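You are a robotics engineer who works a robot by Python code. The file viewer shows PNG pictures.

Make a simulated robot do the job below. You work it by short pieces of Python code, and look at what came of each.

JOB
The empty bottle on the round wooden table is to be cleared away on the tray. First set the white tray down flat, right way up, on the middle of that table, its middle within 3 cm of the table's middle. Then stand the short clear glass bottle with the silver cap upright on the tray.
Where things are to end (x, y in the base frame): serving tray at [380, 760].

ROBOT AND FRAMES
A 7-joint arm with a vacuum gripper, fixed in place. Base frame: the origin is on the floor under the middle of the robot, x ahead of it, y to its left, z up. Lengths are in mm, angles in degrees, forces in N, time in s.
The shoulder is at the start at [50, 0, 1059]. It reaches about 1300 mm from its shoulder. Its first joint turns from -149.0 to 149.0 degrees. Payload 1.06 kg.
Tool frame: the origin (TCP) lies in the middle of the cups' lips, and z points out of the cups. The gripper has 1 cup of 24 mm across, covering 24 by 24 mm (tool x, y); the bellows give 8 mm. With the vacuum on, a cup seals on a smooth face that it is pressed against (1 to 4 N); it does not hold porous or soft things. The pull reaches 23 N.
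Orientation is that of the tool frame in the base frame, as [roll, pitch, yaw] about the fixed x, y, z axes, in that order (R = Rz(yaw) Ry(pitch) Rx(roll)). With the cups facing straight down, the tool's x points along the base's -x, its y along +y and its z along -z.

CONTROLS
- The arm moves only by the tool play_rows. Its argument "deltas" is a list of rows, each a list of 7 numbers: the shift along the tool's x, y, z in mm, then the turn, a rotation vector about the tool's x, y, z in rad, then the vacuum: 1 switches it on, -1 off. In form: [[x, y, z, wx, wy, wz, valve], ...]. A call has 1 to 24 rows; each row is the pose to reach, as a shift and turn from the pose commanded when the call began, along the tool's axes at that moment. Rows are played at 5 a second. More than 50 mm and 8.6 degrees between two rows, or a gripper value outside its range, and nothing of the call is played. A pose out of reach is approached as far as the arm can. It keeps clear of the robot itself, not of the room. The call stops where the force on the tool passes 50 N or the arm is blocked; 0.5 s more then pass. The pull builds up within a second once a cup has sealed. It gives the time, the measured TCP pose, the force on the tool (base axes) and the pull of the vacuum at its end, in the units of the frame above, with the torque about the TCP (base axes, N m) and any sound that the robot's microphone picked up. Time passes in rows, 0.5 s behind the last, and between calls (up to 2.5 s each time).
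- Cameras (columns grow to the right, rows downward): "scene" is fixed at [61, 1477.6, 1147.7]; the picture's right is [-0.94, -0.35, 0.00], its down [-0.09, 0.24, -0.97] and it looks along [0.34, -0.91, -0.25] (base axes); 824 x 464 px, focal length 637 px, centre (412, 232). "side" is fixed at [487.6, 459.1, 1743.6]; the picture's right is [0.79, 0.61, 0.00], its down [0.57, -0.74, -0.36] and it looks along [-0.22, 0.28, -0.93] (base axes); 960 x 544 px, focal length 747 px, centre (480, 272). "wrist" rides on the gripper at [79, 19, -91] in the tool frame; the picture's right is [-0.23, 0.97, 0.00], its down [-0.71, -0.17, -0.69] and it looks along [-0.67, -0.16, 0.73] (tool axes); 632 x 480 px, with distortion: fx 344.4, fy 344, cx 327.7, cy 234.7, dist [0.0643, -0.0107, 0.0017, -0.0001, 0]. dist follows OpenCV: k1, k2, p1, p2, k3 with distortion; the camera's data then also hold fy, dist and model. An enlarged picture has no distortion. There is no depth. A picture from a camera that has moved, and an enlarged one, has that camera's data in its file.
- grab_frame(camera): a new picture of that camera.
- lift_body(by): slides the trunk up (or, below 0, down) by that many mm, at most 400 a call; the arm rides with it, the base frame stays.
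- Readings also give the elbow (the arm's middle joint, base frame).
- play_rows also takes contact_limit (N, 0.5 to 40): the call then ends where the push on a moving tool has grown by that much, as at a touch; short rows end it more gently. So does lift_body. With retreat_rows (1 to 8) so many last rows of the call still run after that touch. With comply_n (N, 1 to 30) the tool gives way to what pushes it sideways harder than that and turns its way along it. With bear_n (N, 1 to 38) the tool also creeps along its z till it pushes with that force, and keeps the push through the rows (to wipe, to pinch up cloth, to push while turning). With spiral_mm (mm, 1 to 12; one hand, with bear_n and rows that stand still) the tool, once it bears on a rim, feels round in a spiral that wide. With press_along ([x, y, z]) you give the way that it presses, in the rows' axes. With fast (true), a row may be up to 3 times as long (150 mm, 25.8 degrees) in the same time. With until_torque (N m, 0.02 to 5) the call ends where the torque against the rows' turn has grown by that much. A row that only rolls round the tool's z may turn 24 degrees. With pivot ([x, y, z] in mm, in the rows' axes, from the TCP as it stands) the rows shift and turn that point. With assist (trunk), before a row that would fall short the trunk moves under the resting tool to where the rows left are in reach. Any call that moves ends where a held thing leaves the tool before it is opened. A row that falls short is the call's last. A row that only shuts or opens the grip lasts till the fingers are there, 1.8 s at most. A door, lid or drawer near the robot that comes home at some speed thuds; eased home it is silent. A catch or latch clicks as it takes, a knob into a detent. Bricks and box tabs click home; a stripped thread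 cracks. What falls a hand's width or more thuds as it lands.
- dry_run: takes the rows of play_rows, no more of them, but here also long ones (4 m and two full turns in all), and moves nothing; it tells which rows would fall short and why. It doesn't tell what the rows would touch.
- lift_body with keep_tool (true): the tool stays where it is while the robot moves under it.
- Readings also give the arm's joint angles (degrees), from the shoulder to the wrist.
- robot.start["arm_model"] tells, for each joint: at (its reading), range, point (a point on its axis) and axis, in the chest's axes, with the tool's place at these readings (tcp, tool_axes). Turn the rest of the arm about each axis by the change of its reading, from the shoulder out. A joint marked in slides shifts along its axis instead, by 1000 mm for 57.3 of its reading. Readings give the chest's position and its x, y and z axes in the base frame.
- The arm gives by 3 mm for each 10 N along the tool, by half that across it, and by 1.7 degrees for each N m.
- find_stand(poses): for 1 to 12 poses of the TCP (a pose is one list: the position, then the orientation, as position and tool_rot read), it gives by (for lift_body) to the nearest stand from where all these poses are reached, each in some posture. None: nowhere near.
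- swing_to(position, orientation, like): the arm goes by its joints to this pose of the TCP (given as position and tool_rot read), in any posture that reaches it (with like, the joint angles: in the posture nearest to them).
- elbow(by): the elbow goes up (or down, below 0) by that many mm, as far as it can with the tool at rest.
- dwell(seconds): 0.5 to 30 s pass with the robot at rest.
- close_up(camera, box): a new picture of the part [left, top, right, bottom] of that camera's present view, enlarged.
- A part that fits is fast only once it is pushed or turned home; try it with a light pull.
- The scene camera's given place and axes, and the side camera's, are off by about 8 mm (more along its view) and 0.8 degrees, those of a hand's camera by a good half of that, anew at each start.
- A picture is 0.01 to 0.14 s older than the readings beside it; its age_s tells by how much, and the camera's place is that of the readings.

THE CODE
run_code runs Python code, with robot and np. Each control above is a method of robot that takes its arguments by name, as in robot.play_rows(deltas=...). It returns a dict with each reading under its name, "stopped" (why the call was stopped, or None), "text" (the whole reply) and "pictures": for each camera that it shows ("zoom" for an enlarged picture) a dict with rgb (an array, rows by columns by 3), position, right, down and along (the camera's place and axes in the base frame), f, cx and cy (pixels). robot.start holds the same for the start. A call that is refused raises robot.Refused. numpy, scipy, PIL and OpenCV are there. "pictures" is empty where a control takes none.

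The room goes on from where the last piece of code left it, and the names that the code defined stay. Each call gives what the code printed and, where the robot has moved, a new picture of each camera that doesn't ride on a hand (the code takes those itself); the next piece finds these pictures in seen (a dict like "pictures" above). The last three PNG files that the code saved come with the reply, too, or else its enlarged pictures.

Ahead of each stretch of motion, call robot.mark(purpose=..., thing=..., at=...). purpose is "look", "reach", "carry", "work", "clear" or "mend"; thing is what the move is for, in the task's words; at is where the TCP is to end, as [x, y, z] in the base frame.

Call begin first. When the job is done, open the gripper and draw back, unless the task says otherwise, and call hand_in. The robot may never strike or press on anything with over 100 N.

Request:
begin()

```text
The code runs in /workdir/runs/start0.
time_s: 0.0
position: [72.3, 752.2, 1045.4]
tool_rot: [180.0, 0.0, -180.0]
ft_force: [-0.2, -1.1, 0.4]
torque: [-0.03, -0.01, 0.0]
pull: 0.0
joint angles: [-88.2, 103.4, 9.2, 7.6, 0.0, -103.4, 88.2]
elbow: [68.2, 653.4, 1212.7]
trunk travel left (down, up): [-554.0, 156.0]
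chest position: [0.1, -0.6, 1059.3]
chest axes: [[1.0, 0.0004, 0.0], [-0.0004, 1.0, -0.0002], [0.0, 0.0002, 1.0]]
at 0 s; pictures: scene, side
```

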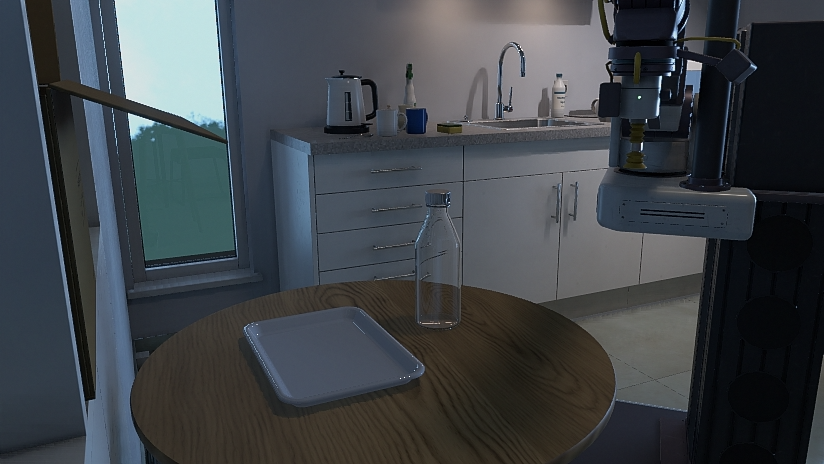

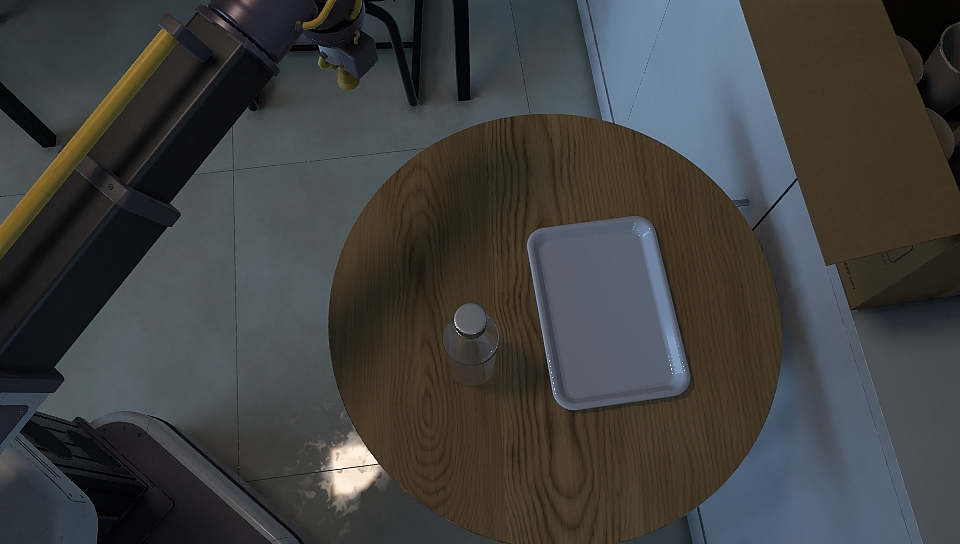

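```python
import cv2
from PIL import Image
print(robot.start.keys())
print(robot.start['arm_model'])
for k,p in robot.start['pictures'].items():
    print(k,{a:b for a,b in p.items() if a!='rgb'})
def save(p,name,gain=1.0):
    Image.fromarray(np.clip(p['rgb'].astype(float)*gain,0,255).astype(np.uint8)).save(name)
a=robot.close_up(camera='side',box=[420,190,720,430]); zs=a['pictures']['zoom']; save(zs,'zs.png',1.5)
print({a:b for a,b in zs.items() if a!='rgb'},zs['rgb'].shape)
a=robot.close_up(camera='scene',box=[220,170,500,420]); zc=a['pictures']['zoom']; save(zc,'zc.png',2)
print({a:b for a,b in zc.items() if a!='rgb'},zc['rgb'].shape)
a=robot.grab_frame(camera='wrist'); w=a['pictures']['wrist']; save(w,'w.png',1.5)
print({a:b for a,b in w.items() if a!='rgb'},w['rgb'].shape)
```

```text
dict_keys(['stopped', 'text', 'time_s', 'position', 'tool_rot', 'ft_force', 'torque', 'pull', 'joint angles', 'elbow', 'trunk travel left (down, up)', 'chest position', 'chest axes', 'pictures', 'arm_model'])
{'at': [-88.25, 103.4, 9.18, 7.6, 0.0, -103.4, 88.23], 'range': [[-147.0, 147.0], [38.0, 138.0], [0.0, 18.0], [0.0, 18.0], [-164.0, 164.0], [-115.0, 115.0], [-172.0, 172.0]], 'point': [[50.0, -0.2, -129.9], [50.0, -0.2, 0.1], [65.5, 505.7, 120.7], [70.0, 654.1, 156.1], [70.0, 654.1, 156.1], [73.0, 751.3, 179.3], [73.0, 751.3, 114.3]], 'axis': [[0.0, 0.0002, -1.0], [0.9995, -0.0306, 0.0], [0.0297, 0.9723, 0.2319], [0.0297, 0.9723, 0.2319], [0.0297, 0.9723, 0.2319], [0.9995, -0.0306, 0.0], [0.0, 0.0002, -1.0]], 'slides': [False, False, True, True, False, False, False], 'tcp': [73.0, 751.3, -13.7], 'tool_axes': [[-1.0, -0.0004, 0.0], [-0.0004, 1.0, 0.0002], [0.0, 0.0002, -1.0]]}
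scene {'position': array([  61. , 1477.6, 1147.7]), 'right': array([-0.9373, -0.3484,  0.    ]), 'down': array([-0.0884,  0.2378, -0.9673]), 'along': array([ 0.337 , -0.9067, -0.2536]), 'f': 637.4, 'cx': 412.0, 'cy': 232.0, 'age_s': 0.079}
wrist {'position': array([  -4.8,  770.3, 1135.7]), 'right': array([2.347e-01, 9.720e-01, 2.000e-04]), 'down': array([ 0.7078, -0.1711,  0.6854]), 'along': array([ 0.6663, -0.1606, -0.7282]), 'f': 344.4, 'cx': 327.7, 'cy': 234.7, 'fy': 344.0, 'dist': array([ 0.0643, -0.0107,  0.0017, -0.0001,  0.    ]), 'model': 'radial', 'age_s': 0.094}
side {'position': array([ 487.6,  459.1, 1743.6]), 'right': array([0.7929, 0.6094, 0.    ]), 'down': array([ 0.5695, -0.741 , -0.3557]), 'along': array([-0.2167,  0.282 , -0.9346]), 'f': 747.3, 'cx': 480.0, 'cy': 272.0, 'age_s': 0.097}
{'position': array([ 487.6,  459.1, 1743.6]), 'right': array([0.7929, 0.6094, 0.    ]), 'down': array([ 0.5695, -0.741 , -0.3557]), 'along': array([-0.2167,  0.282 , -0.9346]), 'f': 1693.9, 'cx': 276.0, 'cy': 185.9, 'age_s': 0.097} (544, 960, 3)
{'position': array([  61. , 1477.6, 1147.7]), 'right': array([-0.9373, -0.3484,  0.    ]), 'down': array([-0.0884,  0.2378, -0.9673]), 'along': array([ 0.337 , -0.9067, -0.2536]), 'f': 1183.0, 'cx': 508.5, 'cy': 115.1, 'age_s': 0.079} (464, 824, 3)
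{'position': array([  -4.8,  770.3, 1135.7]), 'right': array([2.347e-01, 9.720e-01, 2.000e-04]), 'down': array([ 0.7078, -0.1711,  0.6854]), 'along': array([ 0.6663, -0.1606, -0.7282]), 'f': 344.4, 'cx': 327.7, 'cy': 234.7, 'fy': 344.0, 'dist': array([ 0.0643, -0.0107,  0.0017, -0.0001,  0.    ]), 'model': 'radial', 'age_s': 0.094} (480, 632, 3)
at 0 s; pictures: zs.png, zc.png, w.png
```

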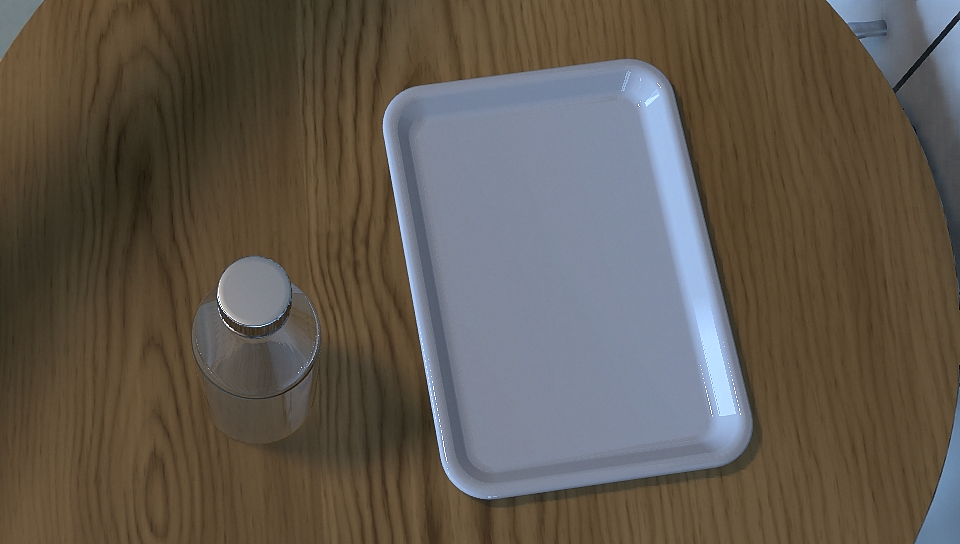

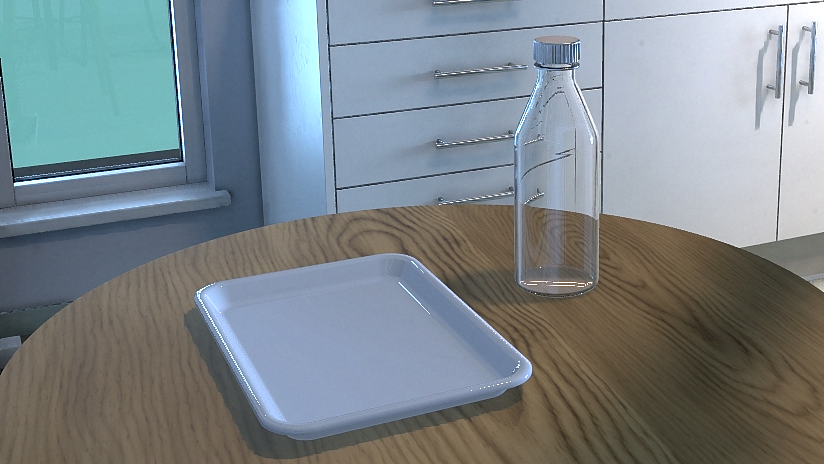

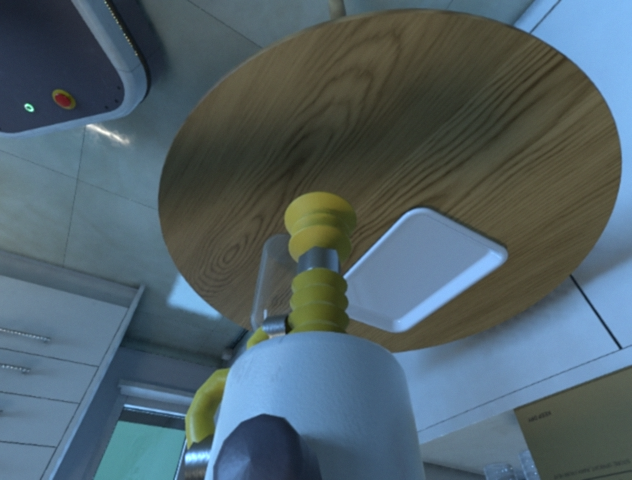

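```python
S0=robot.start['pictures']['side']; C0=robot.start['pictures']['scene']; W0=w
def ray(p,u,v):
    if 'dist' in p and p.get('dist') is not None:
        K=np.array([[p['f'],0,p['cx']],[0,p.get('fy',p['f']),p['cy']],[0,0,1]])
        x,y=cv2.undistortPoints(np.array([[[u,v]]],float),K,np.array(p['dist'],float))[0,0]
    else:
        x=(u-p['cx'])/p['f']; y=(v-p['cy'])/p['f']
    d=x*np.array(p['right'])+y*np.array(p['down'])+np.array(p['along'])
    return np.array(p['position'],float),d/np.linalg.norm(d)
def proj(p,X):
    X=np.atleast_2d(X)-np.array(p['position'])
    z=X@p['along']; x=X@p['right']/z; y=X@p['down']/z
    if 'dist' in p and p.get('dist') is not None:
        k1,k2,p1,p2,k3=p['dist']; r2=x*x+y*y; g=1+k1*r2+k2*r2**2+k3*r2**3
        x,y=x*g+2*p1*x*y+p2*(r2+2*x*x), y*g+p1*(r2+2*y*y)+2*p2*x*y
    return np.stack([p['cx']+p['f']*x,p['cy']+p.get('fy',p['f'])*y],1)
def tri(*obs):
    A=np.zeros((3,3));b=np.zeros(3);R=[]
    for p,u,v in obs:
        o,d=ray(p,u,v);M=np.eye(3)-np.outer(d,d);A+=M;b+=M@o;R.append((o,M))
    X=np.linalg.solve(A,b)
    return X.round(1),[round(np.linalg.norm(M@(X-o)),1) for o,M in R]
def onz(p,u,v,z):
    o,d=ray(p,u,v);return o+d*(z-o[2])/d[2]
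print('cap',tri((zs,254.5,291),(zc,557,40)))
print('corners',tri((zs,394,94),(zc,529,371),(W0,421,208)))
print(tri((zs,660,66),(zc,278,432),(W0,507,255)))
print(tri((zs,745,455),(zc,198,290),(W0,398,331)))
print(tri((zs,457,490),(zc,405,255)))
print('cup', proj(S0,robot.start['position']),proj(C0,robot.start['position']),proj(W0,robot.start['position']))
a=robot.close_up(camera='side',box=[280,10,440,100]); z1=a['pictures']['zoom']; save(z1,'z1.png',2)
a=robot.close_up(camera='scene',box=[570,110,710,190]); z2=a['pictures']['zoom']; save(z2,'z2.png',3)
print(proj(z1,robot.start['position']),proj(z2,robot.start['position']))
```

```text
cap (array([333.3, 642. , 976. ]), [np.float64(0.7), np.float64(0.7)])
corners (array([288.6, 827.4, 799.1]), [np.float64(7.5), np.float64(0.7), np.float64(7.7)])
(array([406.3, 941.6, 794.9]), [np.float64(9.4), np.float64(2.9), np.float64(8.5)])
(array([576.7, 771.2, 791.7]), [np.float64(7.4), np.float64(2.9), np.float64(8.1)])
(array([456.9, 661.7, 793.4]), [np.float64(2.6), np.float64(2.6)])
cup [[343.54573205  86.03184294]] [[636.50191007 162.88513371]] [[329.08889152 222.59787108]]
[[381.25613269 458.16617232]] [[391.73925561 306.7251009 ]]
at 0 s; pictures: z1.png, z2.png
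```

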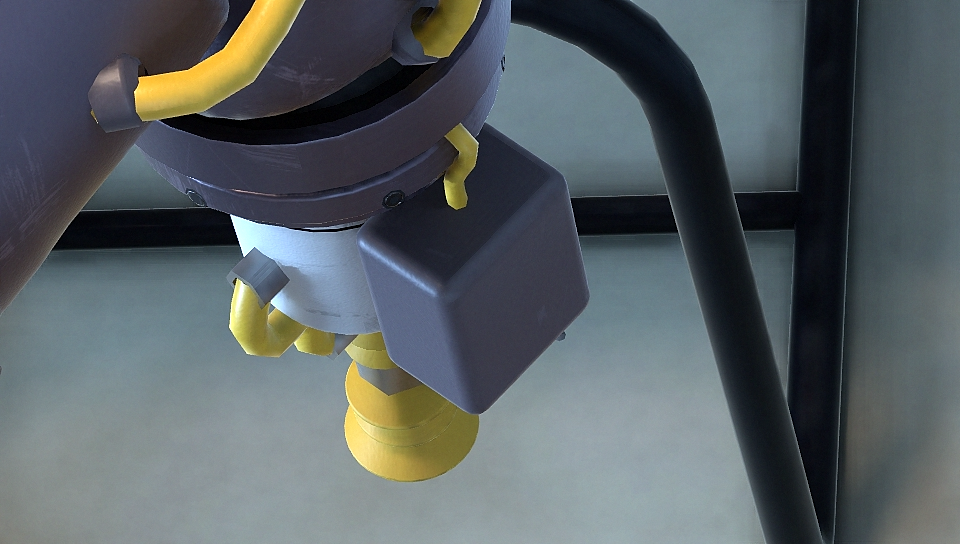

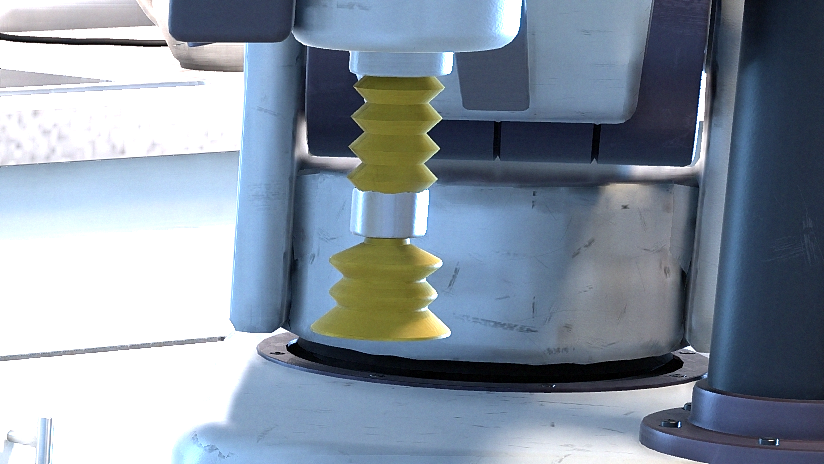

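```python
def cu(cam,box,name=None,gain=1.5):
    p=robot.close_up(camera=cam,box=box)['pictures']['zoom']
    if name: save(p,name,gain)
    return p
zb_s=cu('side',[392,298,552,389],'a.png',2)
zb_c=cu('scene',[310,185,570,335],'b.png',2.2)
zb_w=cu('wrist',[230,150,530,378],'c.png',1.6)
print({a:b for a,b in zb_w.items() if a!='rgb'})
```

```text
{'position': array([  -4.8,  770.3, 1135.7]), 'right': array([2.347e-01, 9.720e-01, 2.000e-04]), 'down': array([ 0.7078, -0.1711,  0.6854]), 'along': array([ 0.6663, -0.1606, -0.7282]), 'f': 729.8, 'cx': 208.8, 'cy': 178.9, 'age_s': 0.094}
at 0 s; pictures: a.png, b.png, c.png
```

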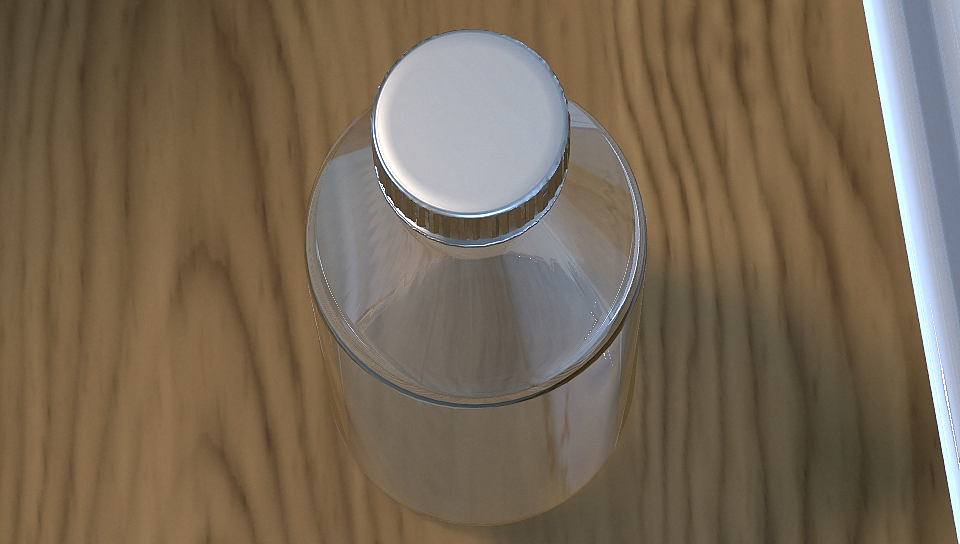

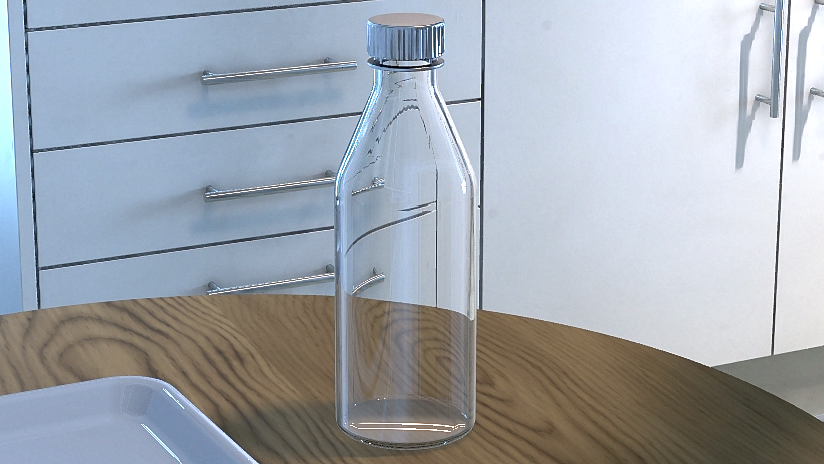

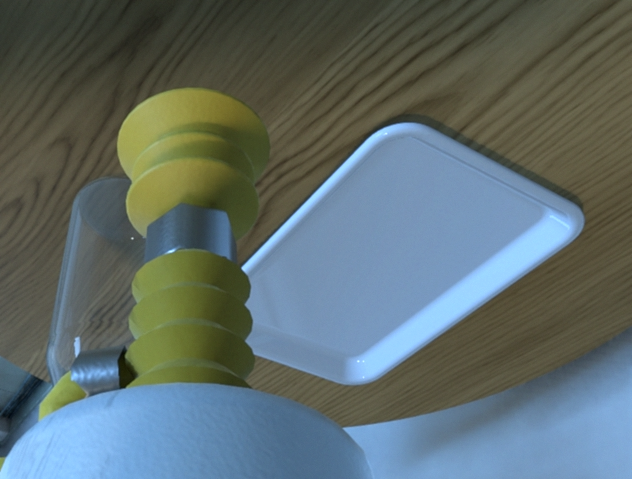

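```python
from scipy.optimize import least_squares
from scipy.spatial.transform import Rotation as Rot
from scipy import ndimage as ndi
def woodness(p):
    I=p['rgb'].astype(float); return (I[...,0]-I[...,2])
def subcontour(F,seed,level):
    # F>level inside
    m=F>level
    m=ndi.binary_opening(m,iterations=1)
    lab,n=ndi.label(m); m=lab==lab[seed[1],seed[0]]; m=ndi.binary_fill_holes(m)
    cs,_=cv2.findContours(cv2.resize(m.astype(np.uint8),None,fx=4,fy=4,interpolation=cv2.INTER_NEAREST),cv2.RETR_EXTERNAL,cv2.CHAIN_APPROX_NONE)
    c=max(cs,key=len)[:,0,:].astype(float)
    c=ndi.gaussian_filter1d(c,6,axis=0,mode='wrap')
    return (c+0.5)/4   # pixel-edge convention
def nw(p):
    I=cv2.GaussianBlur(p['rgb'].astype(float),(0,0),0.7); return (I[...,0]-I[...,2])/(I[...,0]+I[...,2]+5)
def draw(p,pts,name,g=2):
    I=np.clip(p['rgb'].astype(float)*g,0,255).astype(np.uint8).copy()
    for q,c in pts:
        for u,v in q:
            if np.isfinite(u) and abs(u)<5000 and abs(v)<5000: cv2.circle(I,(int(u),int(v)),1,c,-1)
    Image.fromarray(I).save(name); return I
for p,l in ((S0,[(400,300),(600,300),(300,300),(760,180),(700,200)]),(C0,[(500,400),(330,350),(340,270),(640,380),(150,330)]),(W0,[(400,120),(430,260),(130,200),(560,330),(250,30)])):
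    F=nw(p); print([round(F[v,u],2) for u,v in l])
ts=subcontour(nw(S0),(400,300),0.08)[::40]
tc=subcontour(nw(C0),(500,400),0.03)[::40]
tw=subcontour(nw(W0),(400,120),-0.04)[::40]
draw(S0,[(ts,(255,0,0))],'a.png');draw(C0,[(tc,(255,0,0))],'b.png');draw(W0,[(tw,(255,0,0))],'c.png');
```

```text
[np.float64(0.22), np.float64(-0.1), np.float64(-0.08), np.float64(-0.12), np.float64(0.26)]
[np.float64(0.16), np.float64(-0.13), np.float64(-0.12), np.float64(-0.01), np.float64(-0.13)]
[np.float64(0.09), np.float64(-0.21), np.float64(-0.18), np.float64(-0.25), np.float64(-0.12)]
at 0 s; pictures: a.png, b.png, c.png
```

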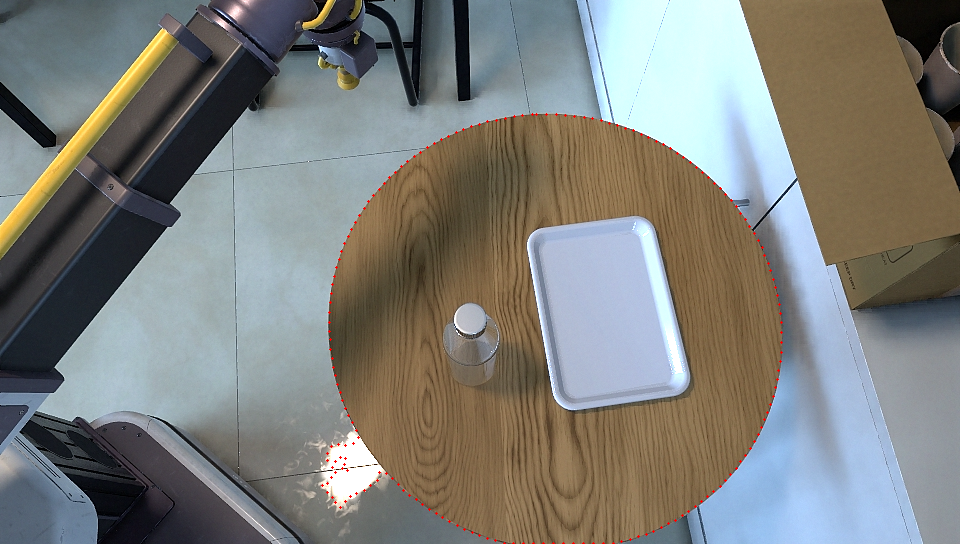

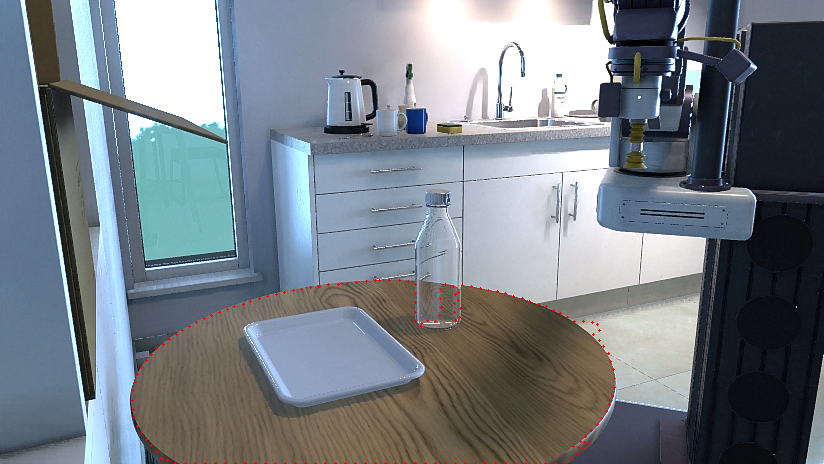

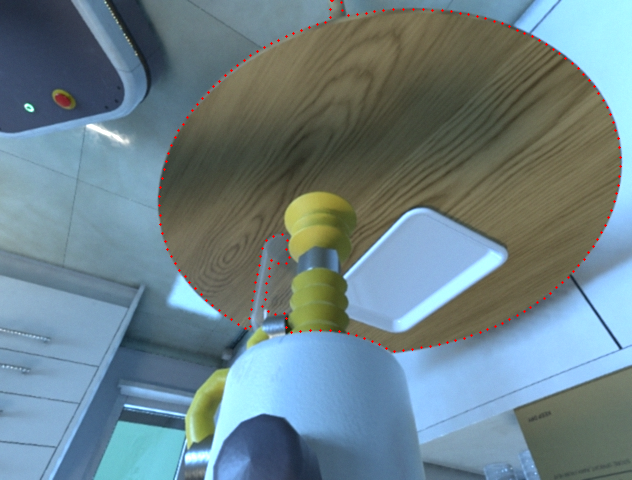

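```python
ts=ts[(ts[:,1]<540)&~((ts[:,0]<395)&(ts[:,1]>405))]
tc=tc[(tc[:,1]<385)&~((tc[:,0]>408)&(tc[:,0]<468))&(tc[:,0]<560)]
tw=tw[((tw[:,0]<240)&(tw[:,1]>190))|((tw[:,0]>400)&(tw[:,1]>90))]
rs=subcontour(-nw(zs),(560,280),-0.02)[::60]
rc=subcontour(-nw(zc),(360,340),0.02)[::40]
rw=subcontour(-nw(zb_w),(420,250),0.15)[::40]
rw=rw[rw[:,0]>270]
rc=rc[~((rc[:,1]>375)&(rc[:,0]>265))]
draw(zs,[(rs,(255,0,0))],'a.png');draw(zc,[(rc,(255,0,0))],'b.png');draw(zb_w,[(rw,(255,0,0))],'c.png');
def Rof(rpy): return Rot.from_euler('xyz',rpy,degrees=True).as_matrix()
def corr(p,e):
    # e: shift(3, cam axes), rot(3, cam axes, deg)
    A=np.stack([p['right'],p['down'],p['along']],1); U,_,Vt=np.linalg.svd(A);A=U@Vt
    q={k:v for k,v in p.items()}
    q['position']=np.array(p['position'])+A@e[:3]
    B=A@Rot.from_rotvec(np.radians(e[3:])).as_matrix()
    q['right'],q['down'],q['along']=B.T
    return q
def rays(p,uv):
    uv=np.atleast_2d(np.array(uv,float))
    if p.get('dist') is not None:
        K=np.array([[p['f'],0,p['cx']],[0,p.get('fy',p['f']),p['cy']],[0,0,1]])
        xy=cv2.undistortPoints(uv[:,None,:].copy(),K,np.array(p['dist'],float))[:,0]
    else: xy=(uv-[p['cx'],p['cy']])/p['f']
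    d=xy[:,:1]*p['right']+xy[:,1:]*p['down']+p['along']
    return np.array(p['position']),d/np.linalg.norm(d,axis=1)[:,None]
def plane(p,uv,z):
    o,d=rays(p,uv); return o+d*((z-o[2])/d[:,2])[:,None],d
def rr_res(p,uv,cx,cy,z,th,a,b,r,tube=0):
    X,d=plane(p,uv,z); c,s=np.cos(th),np.sin(th); M=np.array([[c,s],[-s,c]])
    L=(X[:,:2]-[cx,cy])@M.T
    q=np.abs(L)-[a-r,b-r]; qp=np.maximum(q,1e-9); n=np.linalg.norm(qp,axis=1)
    sd=n+np.minimum(q.max(1),0)-(r-tube)
    N=(np.sign(L)*qp/n[:,None])@M
    h=(d[:,:2]*N).sum(1); sn=np.abs(d[:,2])/np.hypot(h,d[:,2])
    return sd*sn-tube
def pt_res(p,uv,X):
    o,d=rays(p,uv); d=d[0]; v=np.array(X)-o; e=v-d*(v@d); return np.array([e@p['right'],e@p['down']])
P0=np.array(robot.start['position'])
cupobs=[('s',z1,(412,428),P0),('c',z2,(381,331),P0),('w',zb_w,(194,148),P0)]
capobs=[('s',zb_s,(470.5,123)),('c',zb_c,(406,20))]
baseobs=[('c',zb_c,(405.5,420))]
tabobs=[('s',S0,ts),('c',C0,tc),('w',W0,tw)]
trayobs=[('s',zs,rs),('c',zc,rc),('w',zb_w,rw)]
extra=[]
def res(x,verbose=False):
    E={'s':x[0:6],'c':x[6:12],'w':x[12:18]}
    tx,ty,tz,tr=x[18:22]; tray=x[22:29]; cap=x[29:32]
    out=[E['s']/[5,5,8,.5,.5,.5],E['c']/[5,5,8,.5,.5,.5],E['w']/[3,3,4,.3,.3,.3]]
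    for k,p,uv,X in cupobs: out.append(pt_res(corr(p,E[k]),uv,X)/0.6)
    for k,p,uv in capobs: out.append(pt_res(corr(p,E[k]),uv,cap)/0.5)
    for k,p,uv in baseobs: out.append(pt_res(corr(p,E[k]),uv,[cap[0],cap[1],tz+3])/[0.5,2])
    for k,p,uv in tabobs: out.append(rr_res(corr(p,E[k]),uv,tx,ty,tz,0,tr,tr,tr)/(1.0*np.sqrt(len(uv)/8)))
    for k,p,uv in trayobs: out.append(rr_res(corr(p,E[k]),uv,*tray,tube=2)/(0.6*np.sqrt(len(uv)/8)))
    for f in extra: out.append(np.atleast_1d(f(x)))
    if verbose: print([round(float(np.sqrt((o**2).sum())),1) for o in out])
    return np.concatenate(out)
x0=np.r_[np.zeros(18),380,760,775,300, 432,800,795,np.radians(-45),128,88,22, 333,642,976]
def solve(x0):
    r=least_squares(res,x0,loss='soft_l1',x_scale='jac'); x=r.x; res(x,True)
    sd=np.sqrt(np.diag(np.linalg.inv(r.jac.T@r.jac)))
    np.set_printoptions(suppress=True,precision=2)
    print('cams',x[:18].reshape(3,6));print('table',x[18:22],sd[18:22]);print('tray',x[22:29],np.degrees(x[25]),sd[22:29]);print('cap',x[29:32],sd[29:32]); return x
X=solve(x0)
```

```text
[1.8, 4.2, 1.3, 3.9, 3.5, 0.5, 0.3, 2.1, 1.6, 1.7, 3.7, 4.1, 2.9, 11.2, 2.0]
cams [[-8.34  1.31 -1.43 -0.29 -0.02  0.18]
 [11.44 -8.76 19.1  -0.05 -0.37  0.87]
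 [ 3.05  0.93 -2.15 -0.15  0.01 -0.03]]
table [373.93 756.89 782.66 303.92] [3.49 2.02 3.65 2.91]
tray [430.28 793.04 800.69  -0.78 127.01  90.6   28.52] -44.602455778429814 [3.82 1.99 3.36 0.01 1.2  0.9  1.43]
cap [331.29 631.08 980.66] [2.75 1.84 2.1 ]
at 0 s; pictures: a.png, b.png, c.png
```

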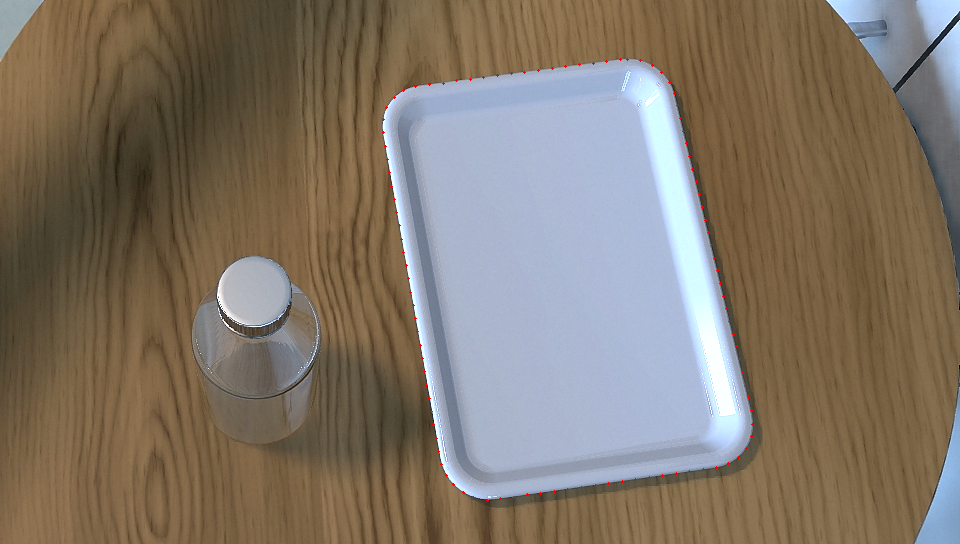

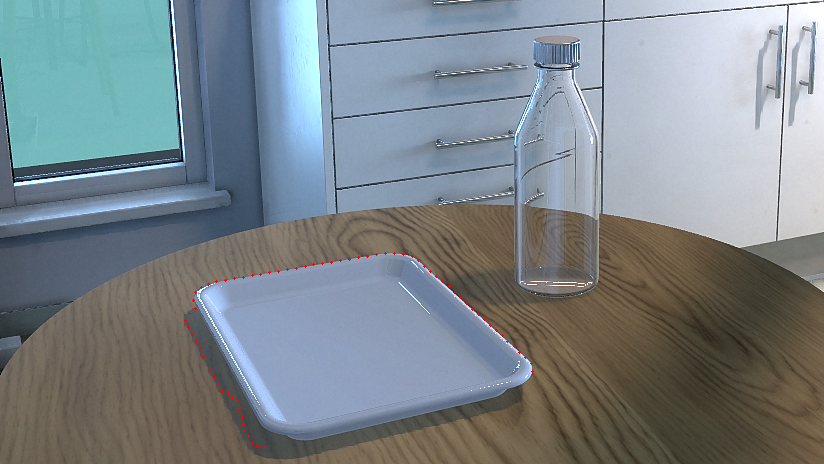

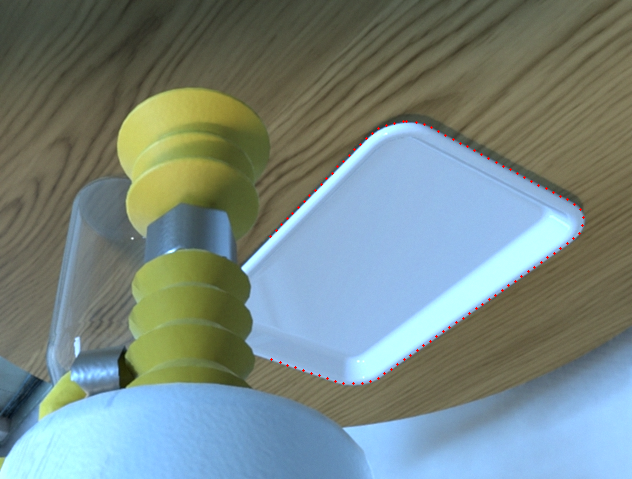

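```python
def blue(p): return cv2.GaussianBlur(p['rgb'][...,2].astype(float),(0,0),0.6)
B=blue(zc); print(B[350,205:245].round(),B[255:280,300].round())
B=blue(zs); print(B[250,395:412].round(),B[250,705:725].round())
rc=subcontour(np.minimum(blue(zc)-48,(-nw(zc)-0.02)*300),(360,340),0)[::40]
rc=rc[~((rc[:,1]>375)&(rc[:,0]>258))]
rs=subcontour(blue(zs),(560,280),62)[::60]
trayobs[0]=('s',zs,rs);trayobs[1]=('c',zc,rc)
draw(zs,[(rs,(255,0,0))],'a.png');draw(zc,[(rc,(255,0,0))],'b.png')
X=solve(x0)
```

```text
[ 42.  42.  42.  41.  40.  40.  41.  41.  42.  42.  41.  42.  43.  43.
  45.  53.  61.  77.  84.  88.  88.  88. 100. 130. 105.  95. 101. 109.
 116. 122. 125. 127. 127. 127. 127. 124. 120. 115. 113. 108.] [49. 50. 49. 49. 49. 49. 49. 48. 47. 46. 45. 49. 66. 87. 91. 91. 92. 91.
 90. 89. 88. 89. 88. 88. 88.]
[ 37.  37.  37.  36.  35.  36.  38.  41.  63. 140. 157. 153. 141. 133.
 126. 118. 109.] [103.  94.  91.  89.  89.  88.  71.  42.  25.  24.  24.  23.  25.  28.
  29.  30.  32.  31.  32.  30.]
[1.5, 1.5, 1.4, 0.7, 0.8, 0.8, 0.4, 0.2, 0.9, 1.6, 2.6, 3.0, 1.3, 1.6, 1.3]
cams [[-2.8  -0.37 -3.75 -0.5  -0.27  0.28]
 [ 3.27 -2.64  2.74  0.32 -0.08  0.52]
 [ 3.28  1.02 -0.45 -0.14 -0.06 -0.17]]
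table [376.04 755.53 780.98 304.65] [2.7  1.98 2.65 2.4 ]
tray [432.52 792.78 797.95  -0.77 127.21  89.86  27.21] -44.39621977418754 [2.93 1.92 2.28 0.   1.01 0.72 1.37]
cap [333.89 630.91 981.31] [2.14 1.66 1.2 ]
at 0 s; pictures: a.png, b.png
```

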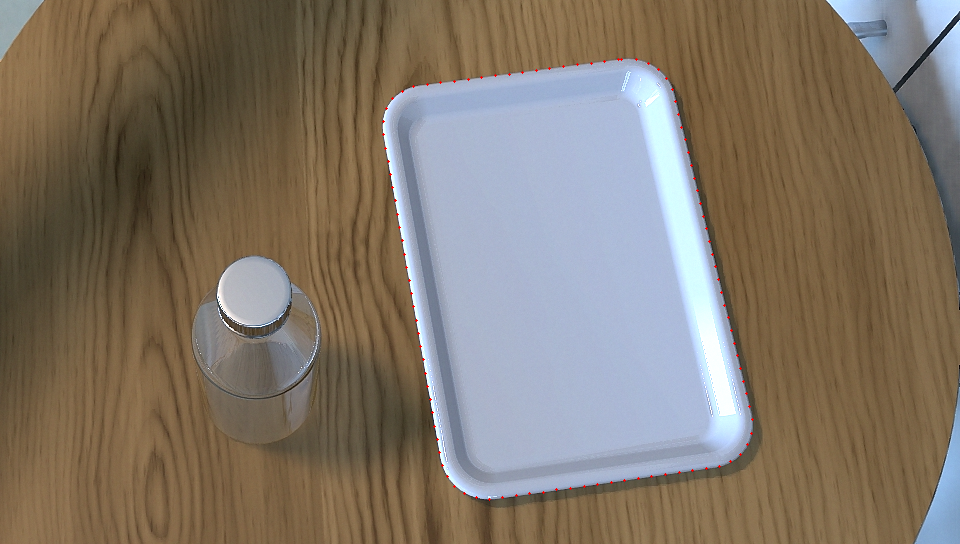

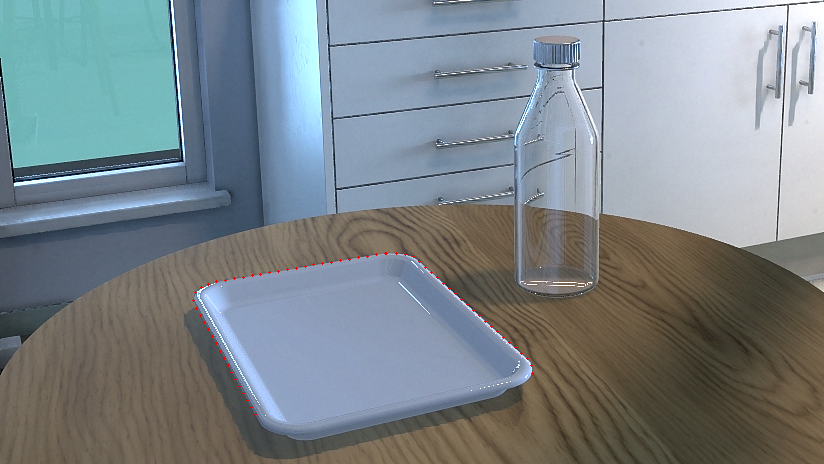

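```python
za=cu('side',[60,0,440,240],'a.png',2.5)
zb=cu('scene',[540,0,824,200],'b.png',3)
zd=cu('side',[0,130,400,544],'c.png',2.5)
Es,Ec,Ew=X[0:6],X[6:12],X[12:18]
sh=np.array([50,-0.8,1059.4]); wc=P0+[0,0,193]; u=(wc-sh)/np.linalg.norm(wc-sh)
pts=np.array([wc-u*t for t in range(0,500,25)])
draw(za,[(proj(corr(za,Es),pts),(255,0,0))],'a.png',2.5)
print(proj(corr(za,Es),pts))
print(robot.find_stand(poses=[[432,793,784,180,0,180],[380,760,784,180,0,-160],[334,631,981,180,0,180]])['text'])
```

```text
[[ 618.41 -113.07]
 [ 577.67  -62.47]
 [ 536.79  -11.7 ]
 [ 495.77   39.23]
 [ 454.62   90.33]
 [ 413.34  141.6 ]
 [ 371.92  193.04]
 [ 330.36  244.64]
 [ 288.66  296.42]
 [ 246.83  348.37]
 [ 204.86  400.49]
 [ 162.75  452.79]
 [ 120.5   505.26]
 [  78.1   557.9 ]
 [  35.57  610.72]
 [  -7.11  663.72]
 [ -49.92  716.89]
 [ -92.89  770.24]
 [-136.    823.78]
 [-179.25  877.49]]
by: 0.0
at 0 s; pictures: scene, side, b.png, c.png, a.png
```

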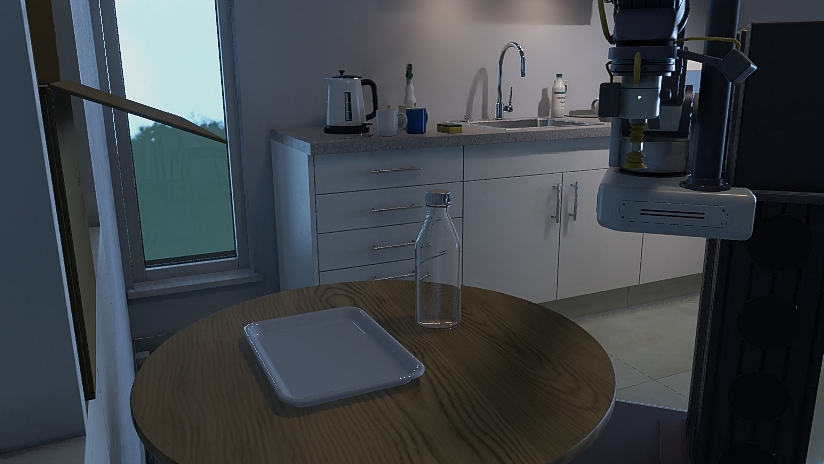

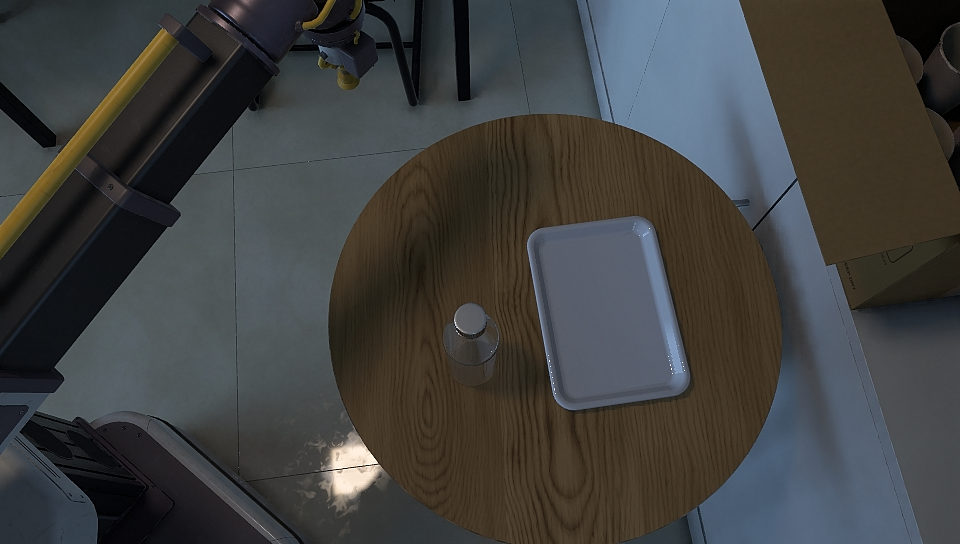

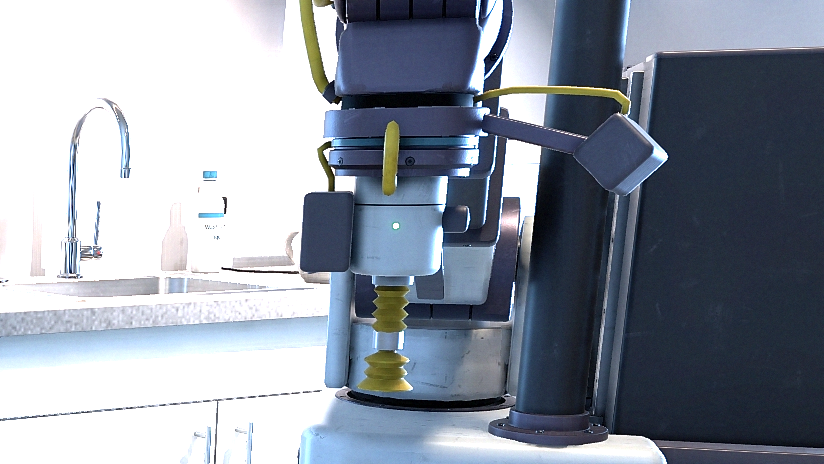

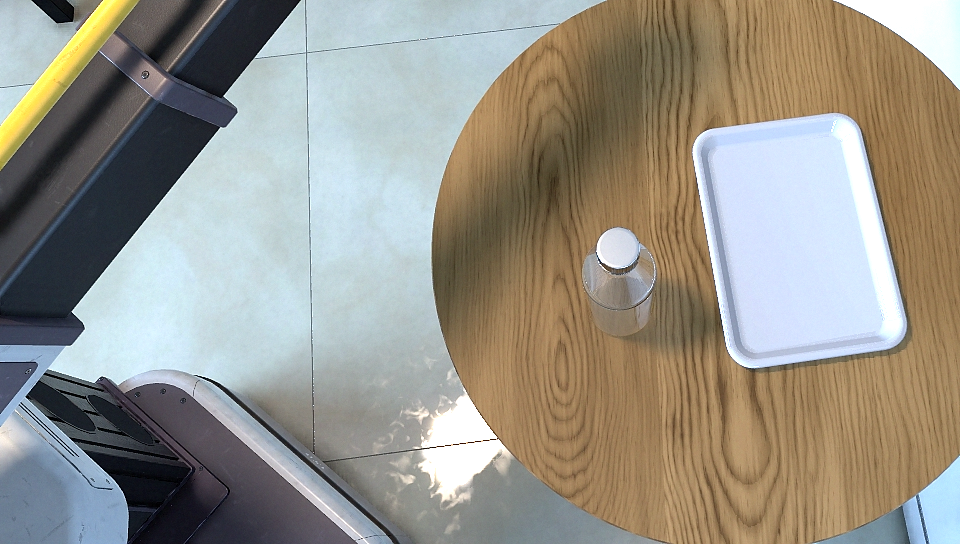

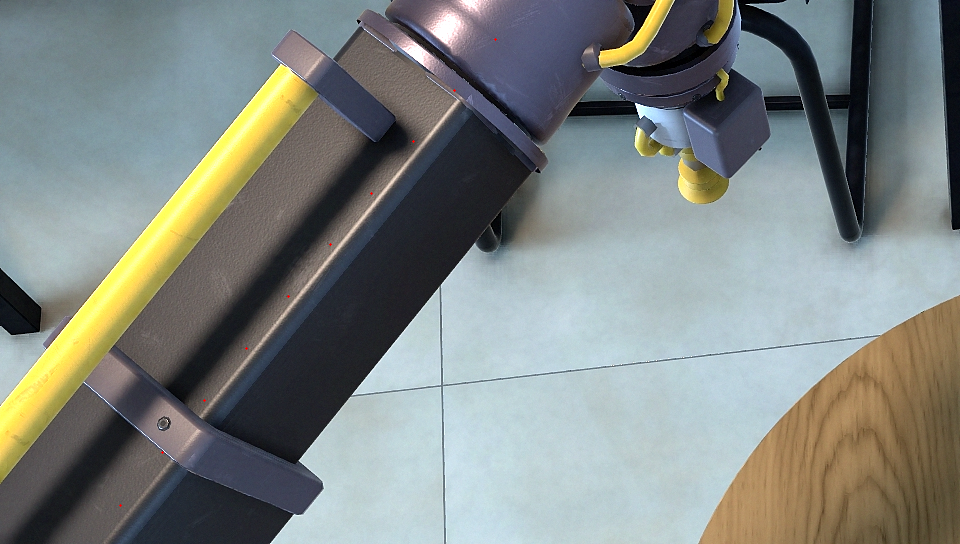

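```python
state={'pos':P0.copy(),'rot':np.array(robot.start['tool_rot'])}
RT=np.diag([-1.,1,-1])
def upd(r):
    state['pos']=np.array(r['position'],float); state['rot']=np.array(r['tool_rot'],float)
    print({k:r[k] for k in r if k in('stopped','time_s','position','tool_rot','ft_force','torque','pull','elbow','chest position','sound')}); return r
def curve(way,rad=30):
    way=[np.array(q,float) for q in way]; pts=[way[0]]
    for a,b,c in zip(way,way[1:],way[2:]):
        r1=min(rad,np.linalg.norm(a-b)*0.6 if a is way[0] else np.linalg.norm(a-b)*0.5); r2=min(rad,np.linalg.norm(c-b)*(0.6 if c is way[-1] else 0.5))
        p=b+(a-b)/np.linalg.norm(a-b)*r1; q=b+(c-b)/np.linalg.norm(c-b)*r2
        pts+=[(1-t)**2*p+2*t*(1-t)*b+t*t*q for t in np.linspace(0,1,15)]
    return np.array(pts+[way[-1]])
def rows_for(way,n,valve,rad=30):
    c=curve([state['pos']]+list(way),rad); s=np.r_[0,np.cumsum(np.linalg.norm(np.diff(c,axis=0),axis=1))]
    t=np.arange(1,n+1)/n; q=s[-1]*(1-np.cos(np.pi*t))/2
    P=np.stack([np.interp(q,s,c[:,i]) for i in range(3)],1)
    return [[*map(float,RT.T@(p-state['pos'])),0,0,0,valve] for p in P]
cap=X[29:32].copy()
rows=rows_for([[cap[0],cap[1],1030],[cap[0],cap[1],996]],12,-1,40)
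print(np.round(rows,1)); d=robot.dry_run(deltas=rows); print(d['text'])
robot.mark(purpose='reach',thing='short clear glass bottle with the silver cap',at=[float(v) for v in cap])
r=upd(robot.play_rows(deltas=rows))
P1=state['pos'].copy()
u,v=proj(corr(C0,Ec),P1)[0]
c1=cu('scene',[int(u-70),int(v-45),int(u+70),int(v+34)],'a.png',2.2)
W1=robot.grab_frame(camera='wrist')['pictures']['wrist']; save(W1,'b.png',1.5)
w1=cu('wrist',[230,130,410,267],'c.png',1.5)
print(proj(corr(c1,Ec),[P1,cap]),proj(corr(w1,Ew),[P1,cap]))
```

```text
[[  -4.8   -2.2    0.3    0.     0.     0.    -1. ]
 [ -19.    -8.8    1.1    0.     0.     0.    -1. ]
 [ -41.5  -19.3    2.4    0.     0.     0.    -1. ]
 [ -70.9  -32.9    4.2    0.     0.     0.    -1. ]
 [-105.1  -48.7    6.2    0.     0.     0.    -1. ]
 [-141.8  -65.7    8.3    0.     0.     0.    -1. ]
 [-178.5  -82.8   10.5    0.     0.     0.    -1. ]
 [-212.7  -98.6   12.5    0.     0.     0.    -1. ]
 [-241.9 -112.2   15.7    0.     0.     0.    -1. ]
 [-260.2 -120.7   28.7    0.     0.     0.    -1. ]
 [-261.6 -121.3   44.1    0.     0.     0.    -1. ]
 [-261.6 -121.3   49.4    0.     0.     0.    -1. ]]
every row is in reach
{'stopped': None, 'time_s': 2.8, 'position': [333.0, 630.3, 994.5], 'tool_rot': [180.0, 0.0, -179.9], 'ft_force': [-0.2, 0.8, 0.8], 'torque': [-0.02, -0.03, -0.02], 'pull': 0.0, 'elbow': [292.2, 541.6, 1169.4], 'chest position': [0.1, -0.6, 1059.3]}
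[[416.32 265.47]
 [411.93 319.94]] [[309.13 303.2 ]
 [319.16 230.62]]
at 3 s; pictures: scene, side, a.png, b.png, c.png
```

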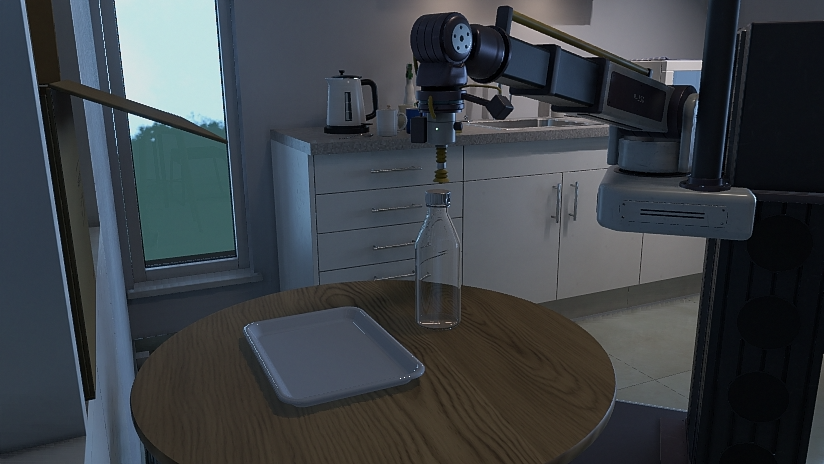

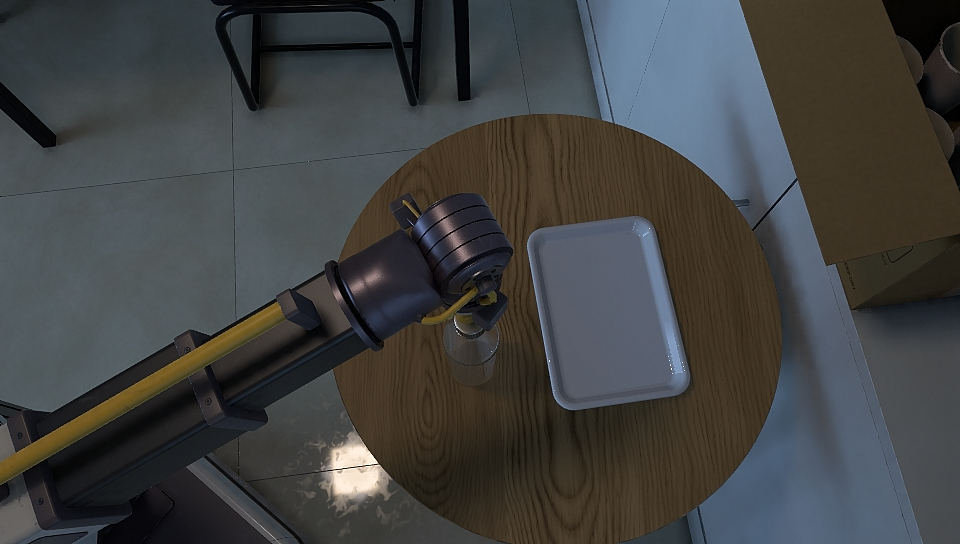

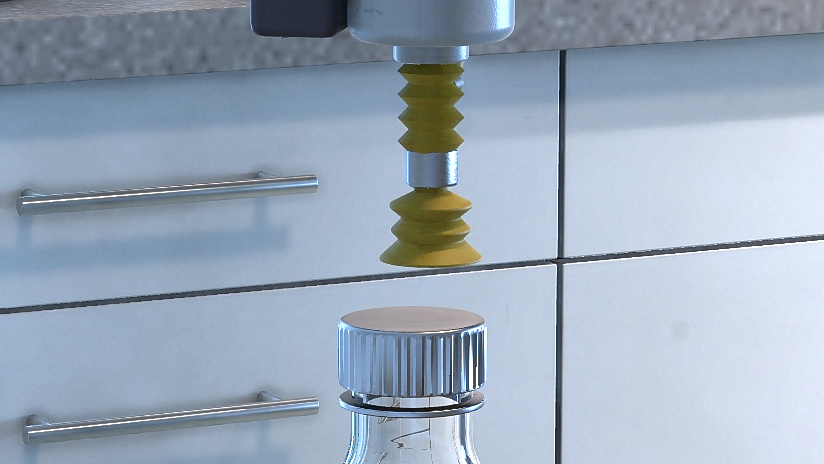

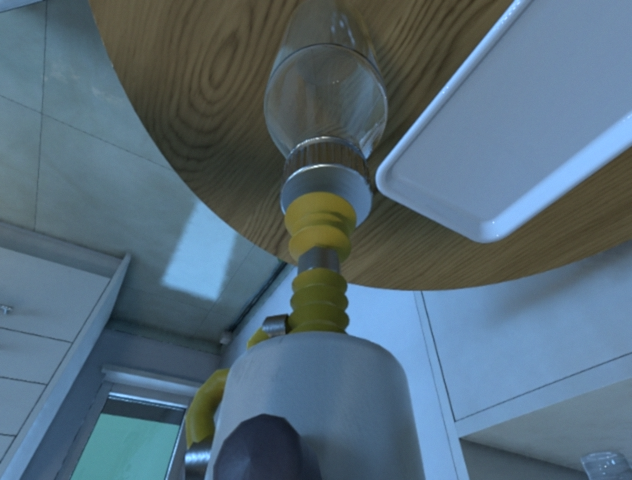

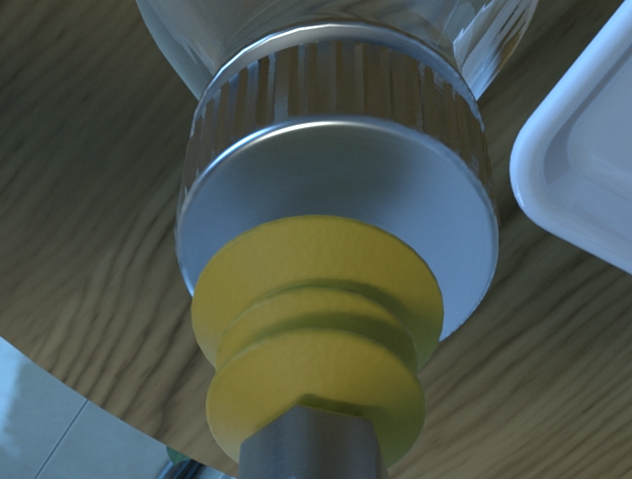

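```python
cupobs=[('s',z1,(412,428),P0),('c',z2,(381,331),P0),('c',c1,(431,259),P1)]
caprim=np.array([(177,240),(186,197),(215,160),(265,129),(330,118),(390,124),(440,146),(480,185),(498,240),(490,283),(465,318),(185,283)],float)
cuprim=np.array([(191,315),(200,277),(230,241),(270,221),(315,214),(360,220),(400,240),(432,277),(443,318),(200,350)],float)
extra=[lambda x: rr_res(corr(w1,x[12:18]),caprim,x[29],x[30],x[31]-1,0,17.3,17.3,17.3)/0.5,
       lambda x: rr_res(corr(w1,x[12:18]),cuprim,P1[0],P1[1],P1[2]+0.3,0,12,12,12)/0.6]
print('cap dia side',198/zb_s['f']*((cap-S0['position'])@S0['along']),'scene',148/c1['f']*((cap-C0['position'])@C0['along']),'cup',103/c1['f']*((P1-C0['position'])@C0['along']))
tw1=subcontour(nw(W1),(200,100),-0.04)[::40]; tw1=tw1[(tw1[:,1]>10)&(tw1[:,0]<255)]
t2=subcontour(nw(W1),(560,240),-0.04)[::40]; t2=t2[(t2[:,0]>370)&(t2[:,0]<625)&(t2[:,1]>252)]
tw1=np.r_[tw1,t2]
rw1=subcontour(blue(W1),(520,130),80)[::50]; rw1=rw1[(rw1[:,1]>6)&(rw1[:,0]<625)&(rw1[:,0]>372)]
tabobs.append(('w',W1,tw1)); trayobs.append(('w',W1,rw1))
draw(W1,[(tw1,(255,0,0)),(rw1,(0,255,0))],'a.png',1.5)
X=solve(X); Es,Ec,Ew=X[0:6],X[6:12],X[12:18]; cap=X[29:32].copy()
an=np.linspace(0,2*np.pi,60); circ=np.stack([np.cos(an),np.sin(an),0*an],1)
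draw(w1,[(proj(corr(w1,Ew),cap-[0,0,1]+17.3*circ),(255,0,0)),(proj(corr(w1,Ew),P1+12*circ),(0,255,0))],'b.png',1.5);
```

```text
cap dia side 35.198737562502984 scene 35.65210563944383 cup 24.726889868582724
[1.8, 2.0, 1.9, 0.8, 1.2, 1.9, 0.2, 2.9, 1.1, 1.7, 2.8, 3.5, 2.0, 1.5, 1.9, 1.4, 0.7, 1.7, 2.2]
cams [[ 0.6  -2.02 -6.79 -0.65 -0.36  0.  ]
 [ 6.89 -2.14 -1.71  0.28 -0.49  0.38]
 [ 2.04 -0.07  1.59 -0.26  0.24 -0.36]]
table [378.26 756.87 778.96 305.83] [1.13 1.09 1.66 0.98]
tray [434.64 794.57 795.95  -0.77 127.66  90.32  27.39] -44.03838507007932 [0.99 0.82 1.29 0.   0.33 0.32 1.21]
cap [336.56 631.69 982.03] [0.61 0.43 0.99]
at 3 s; pictures: a.png, b.png
```

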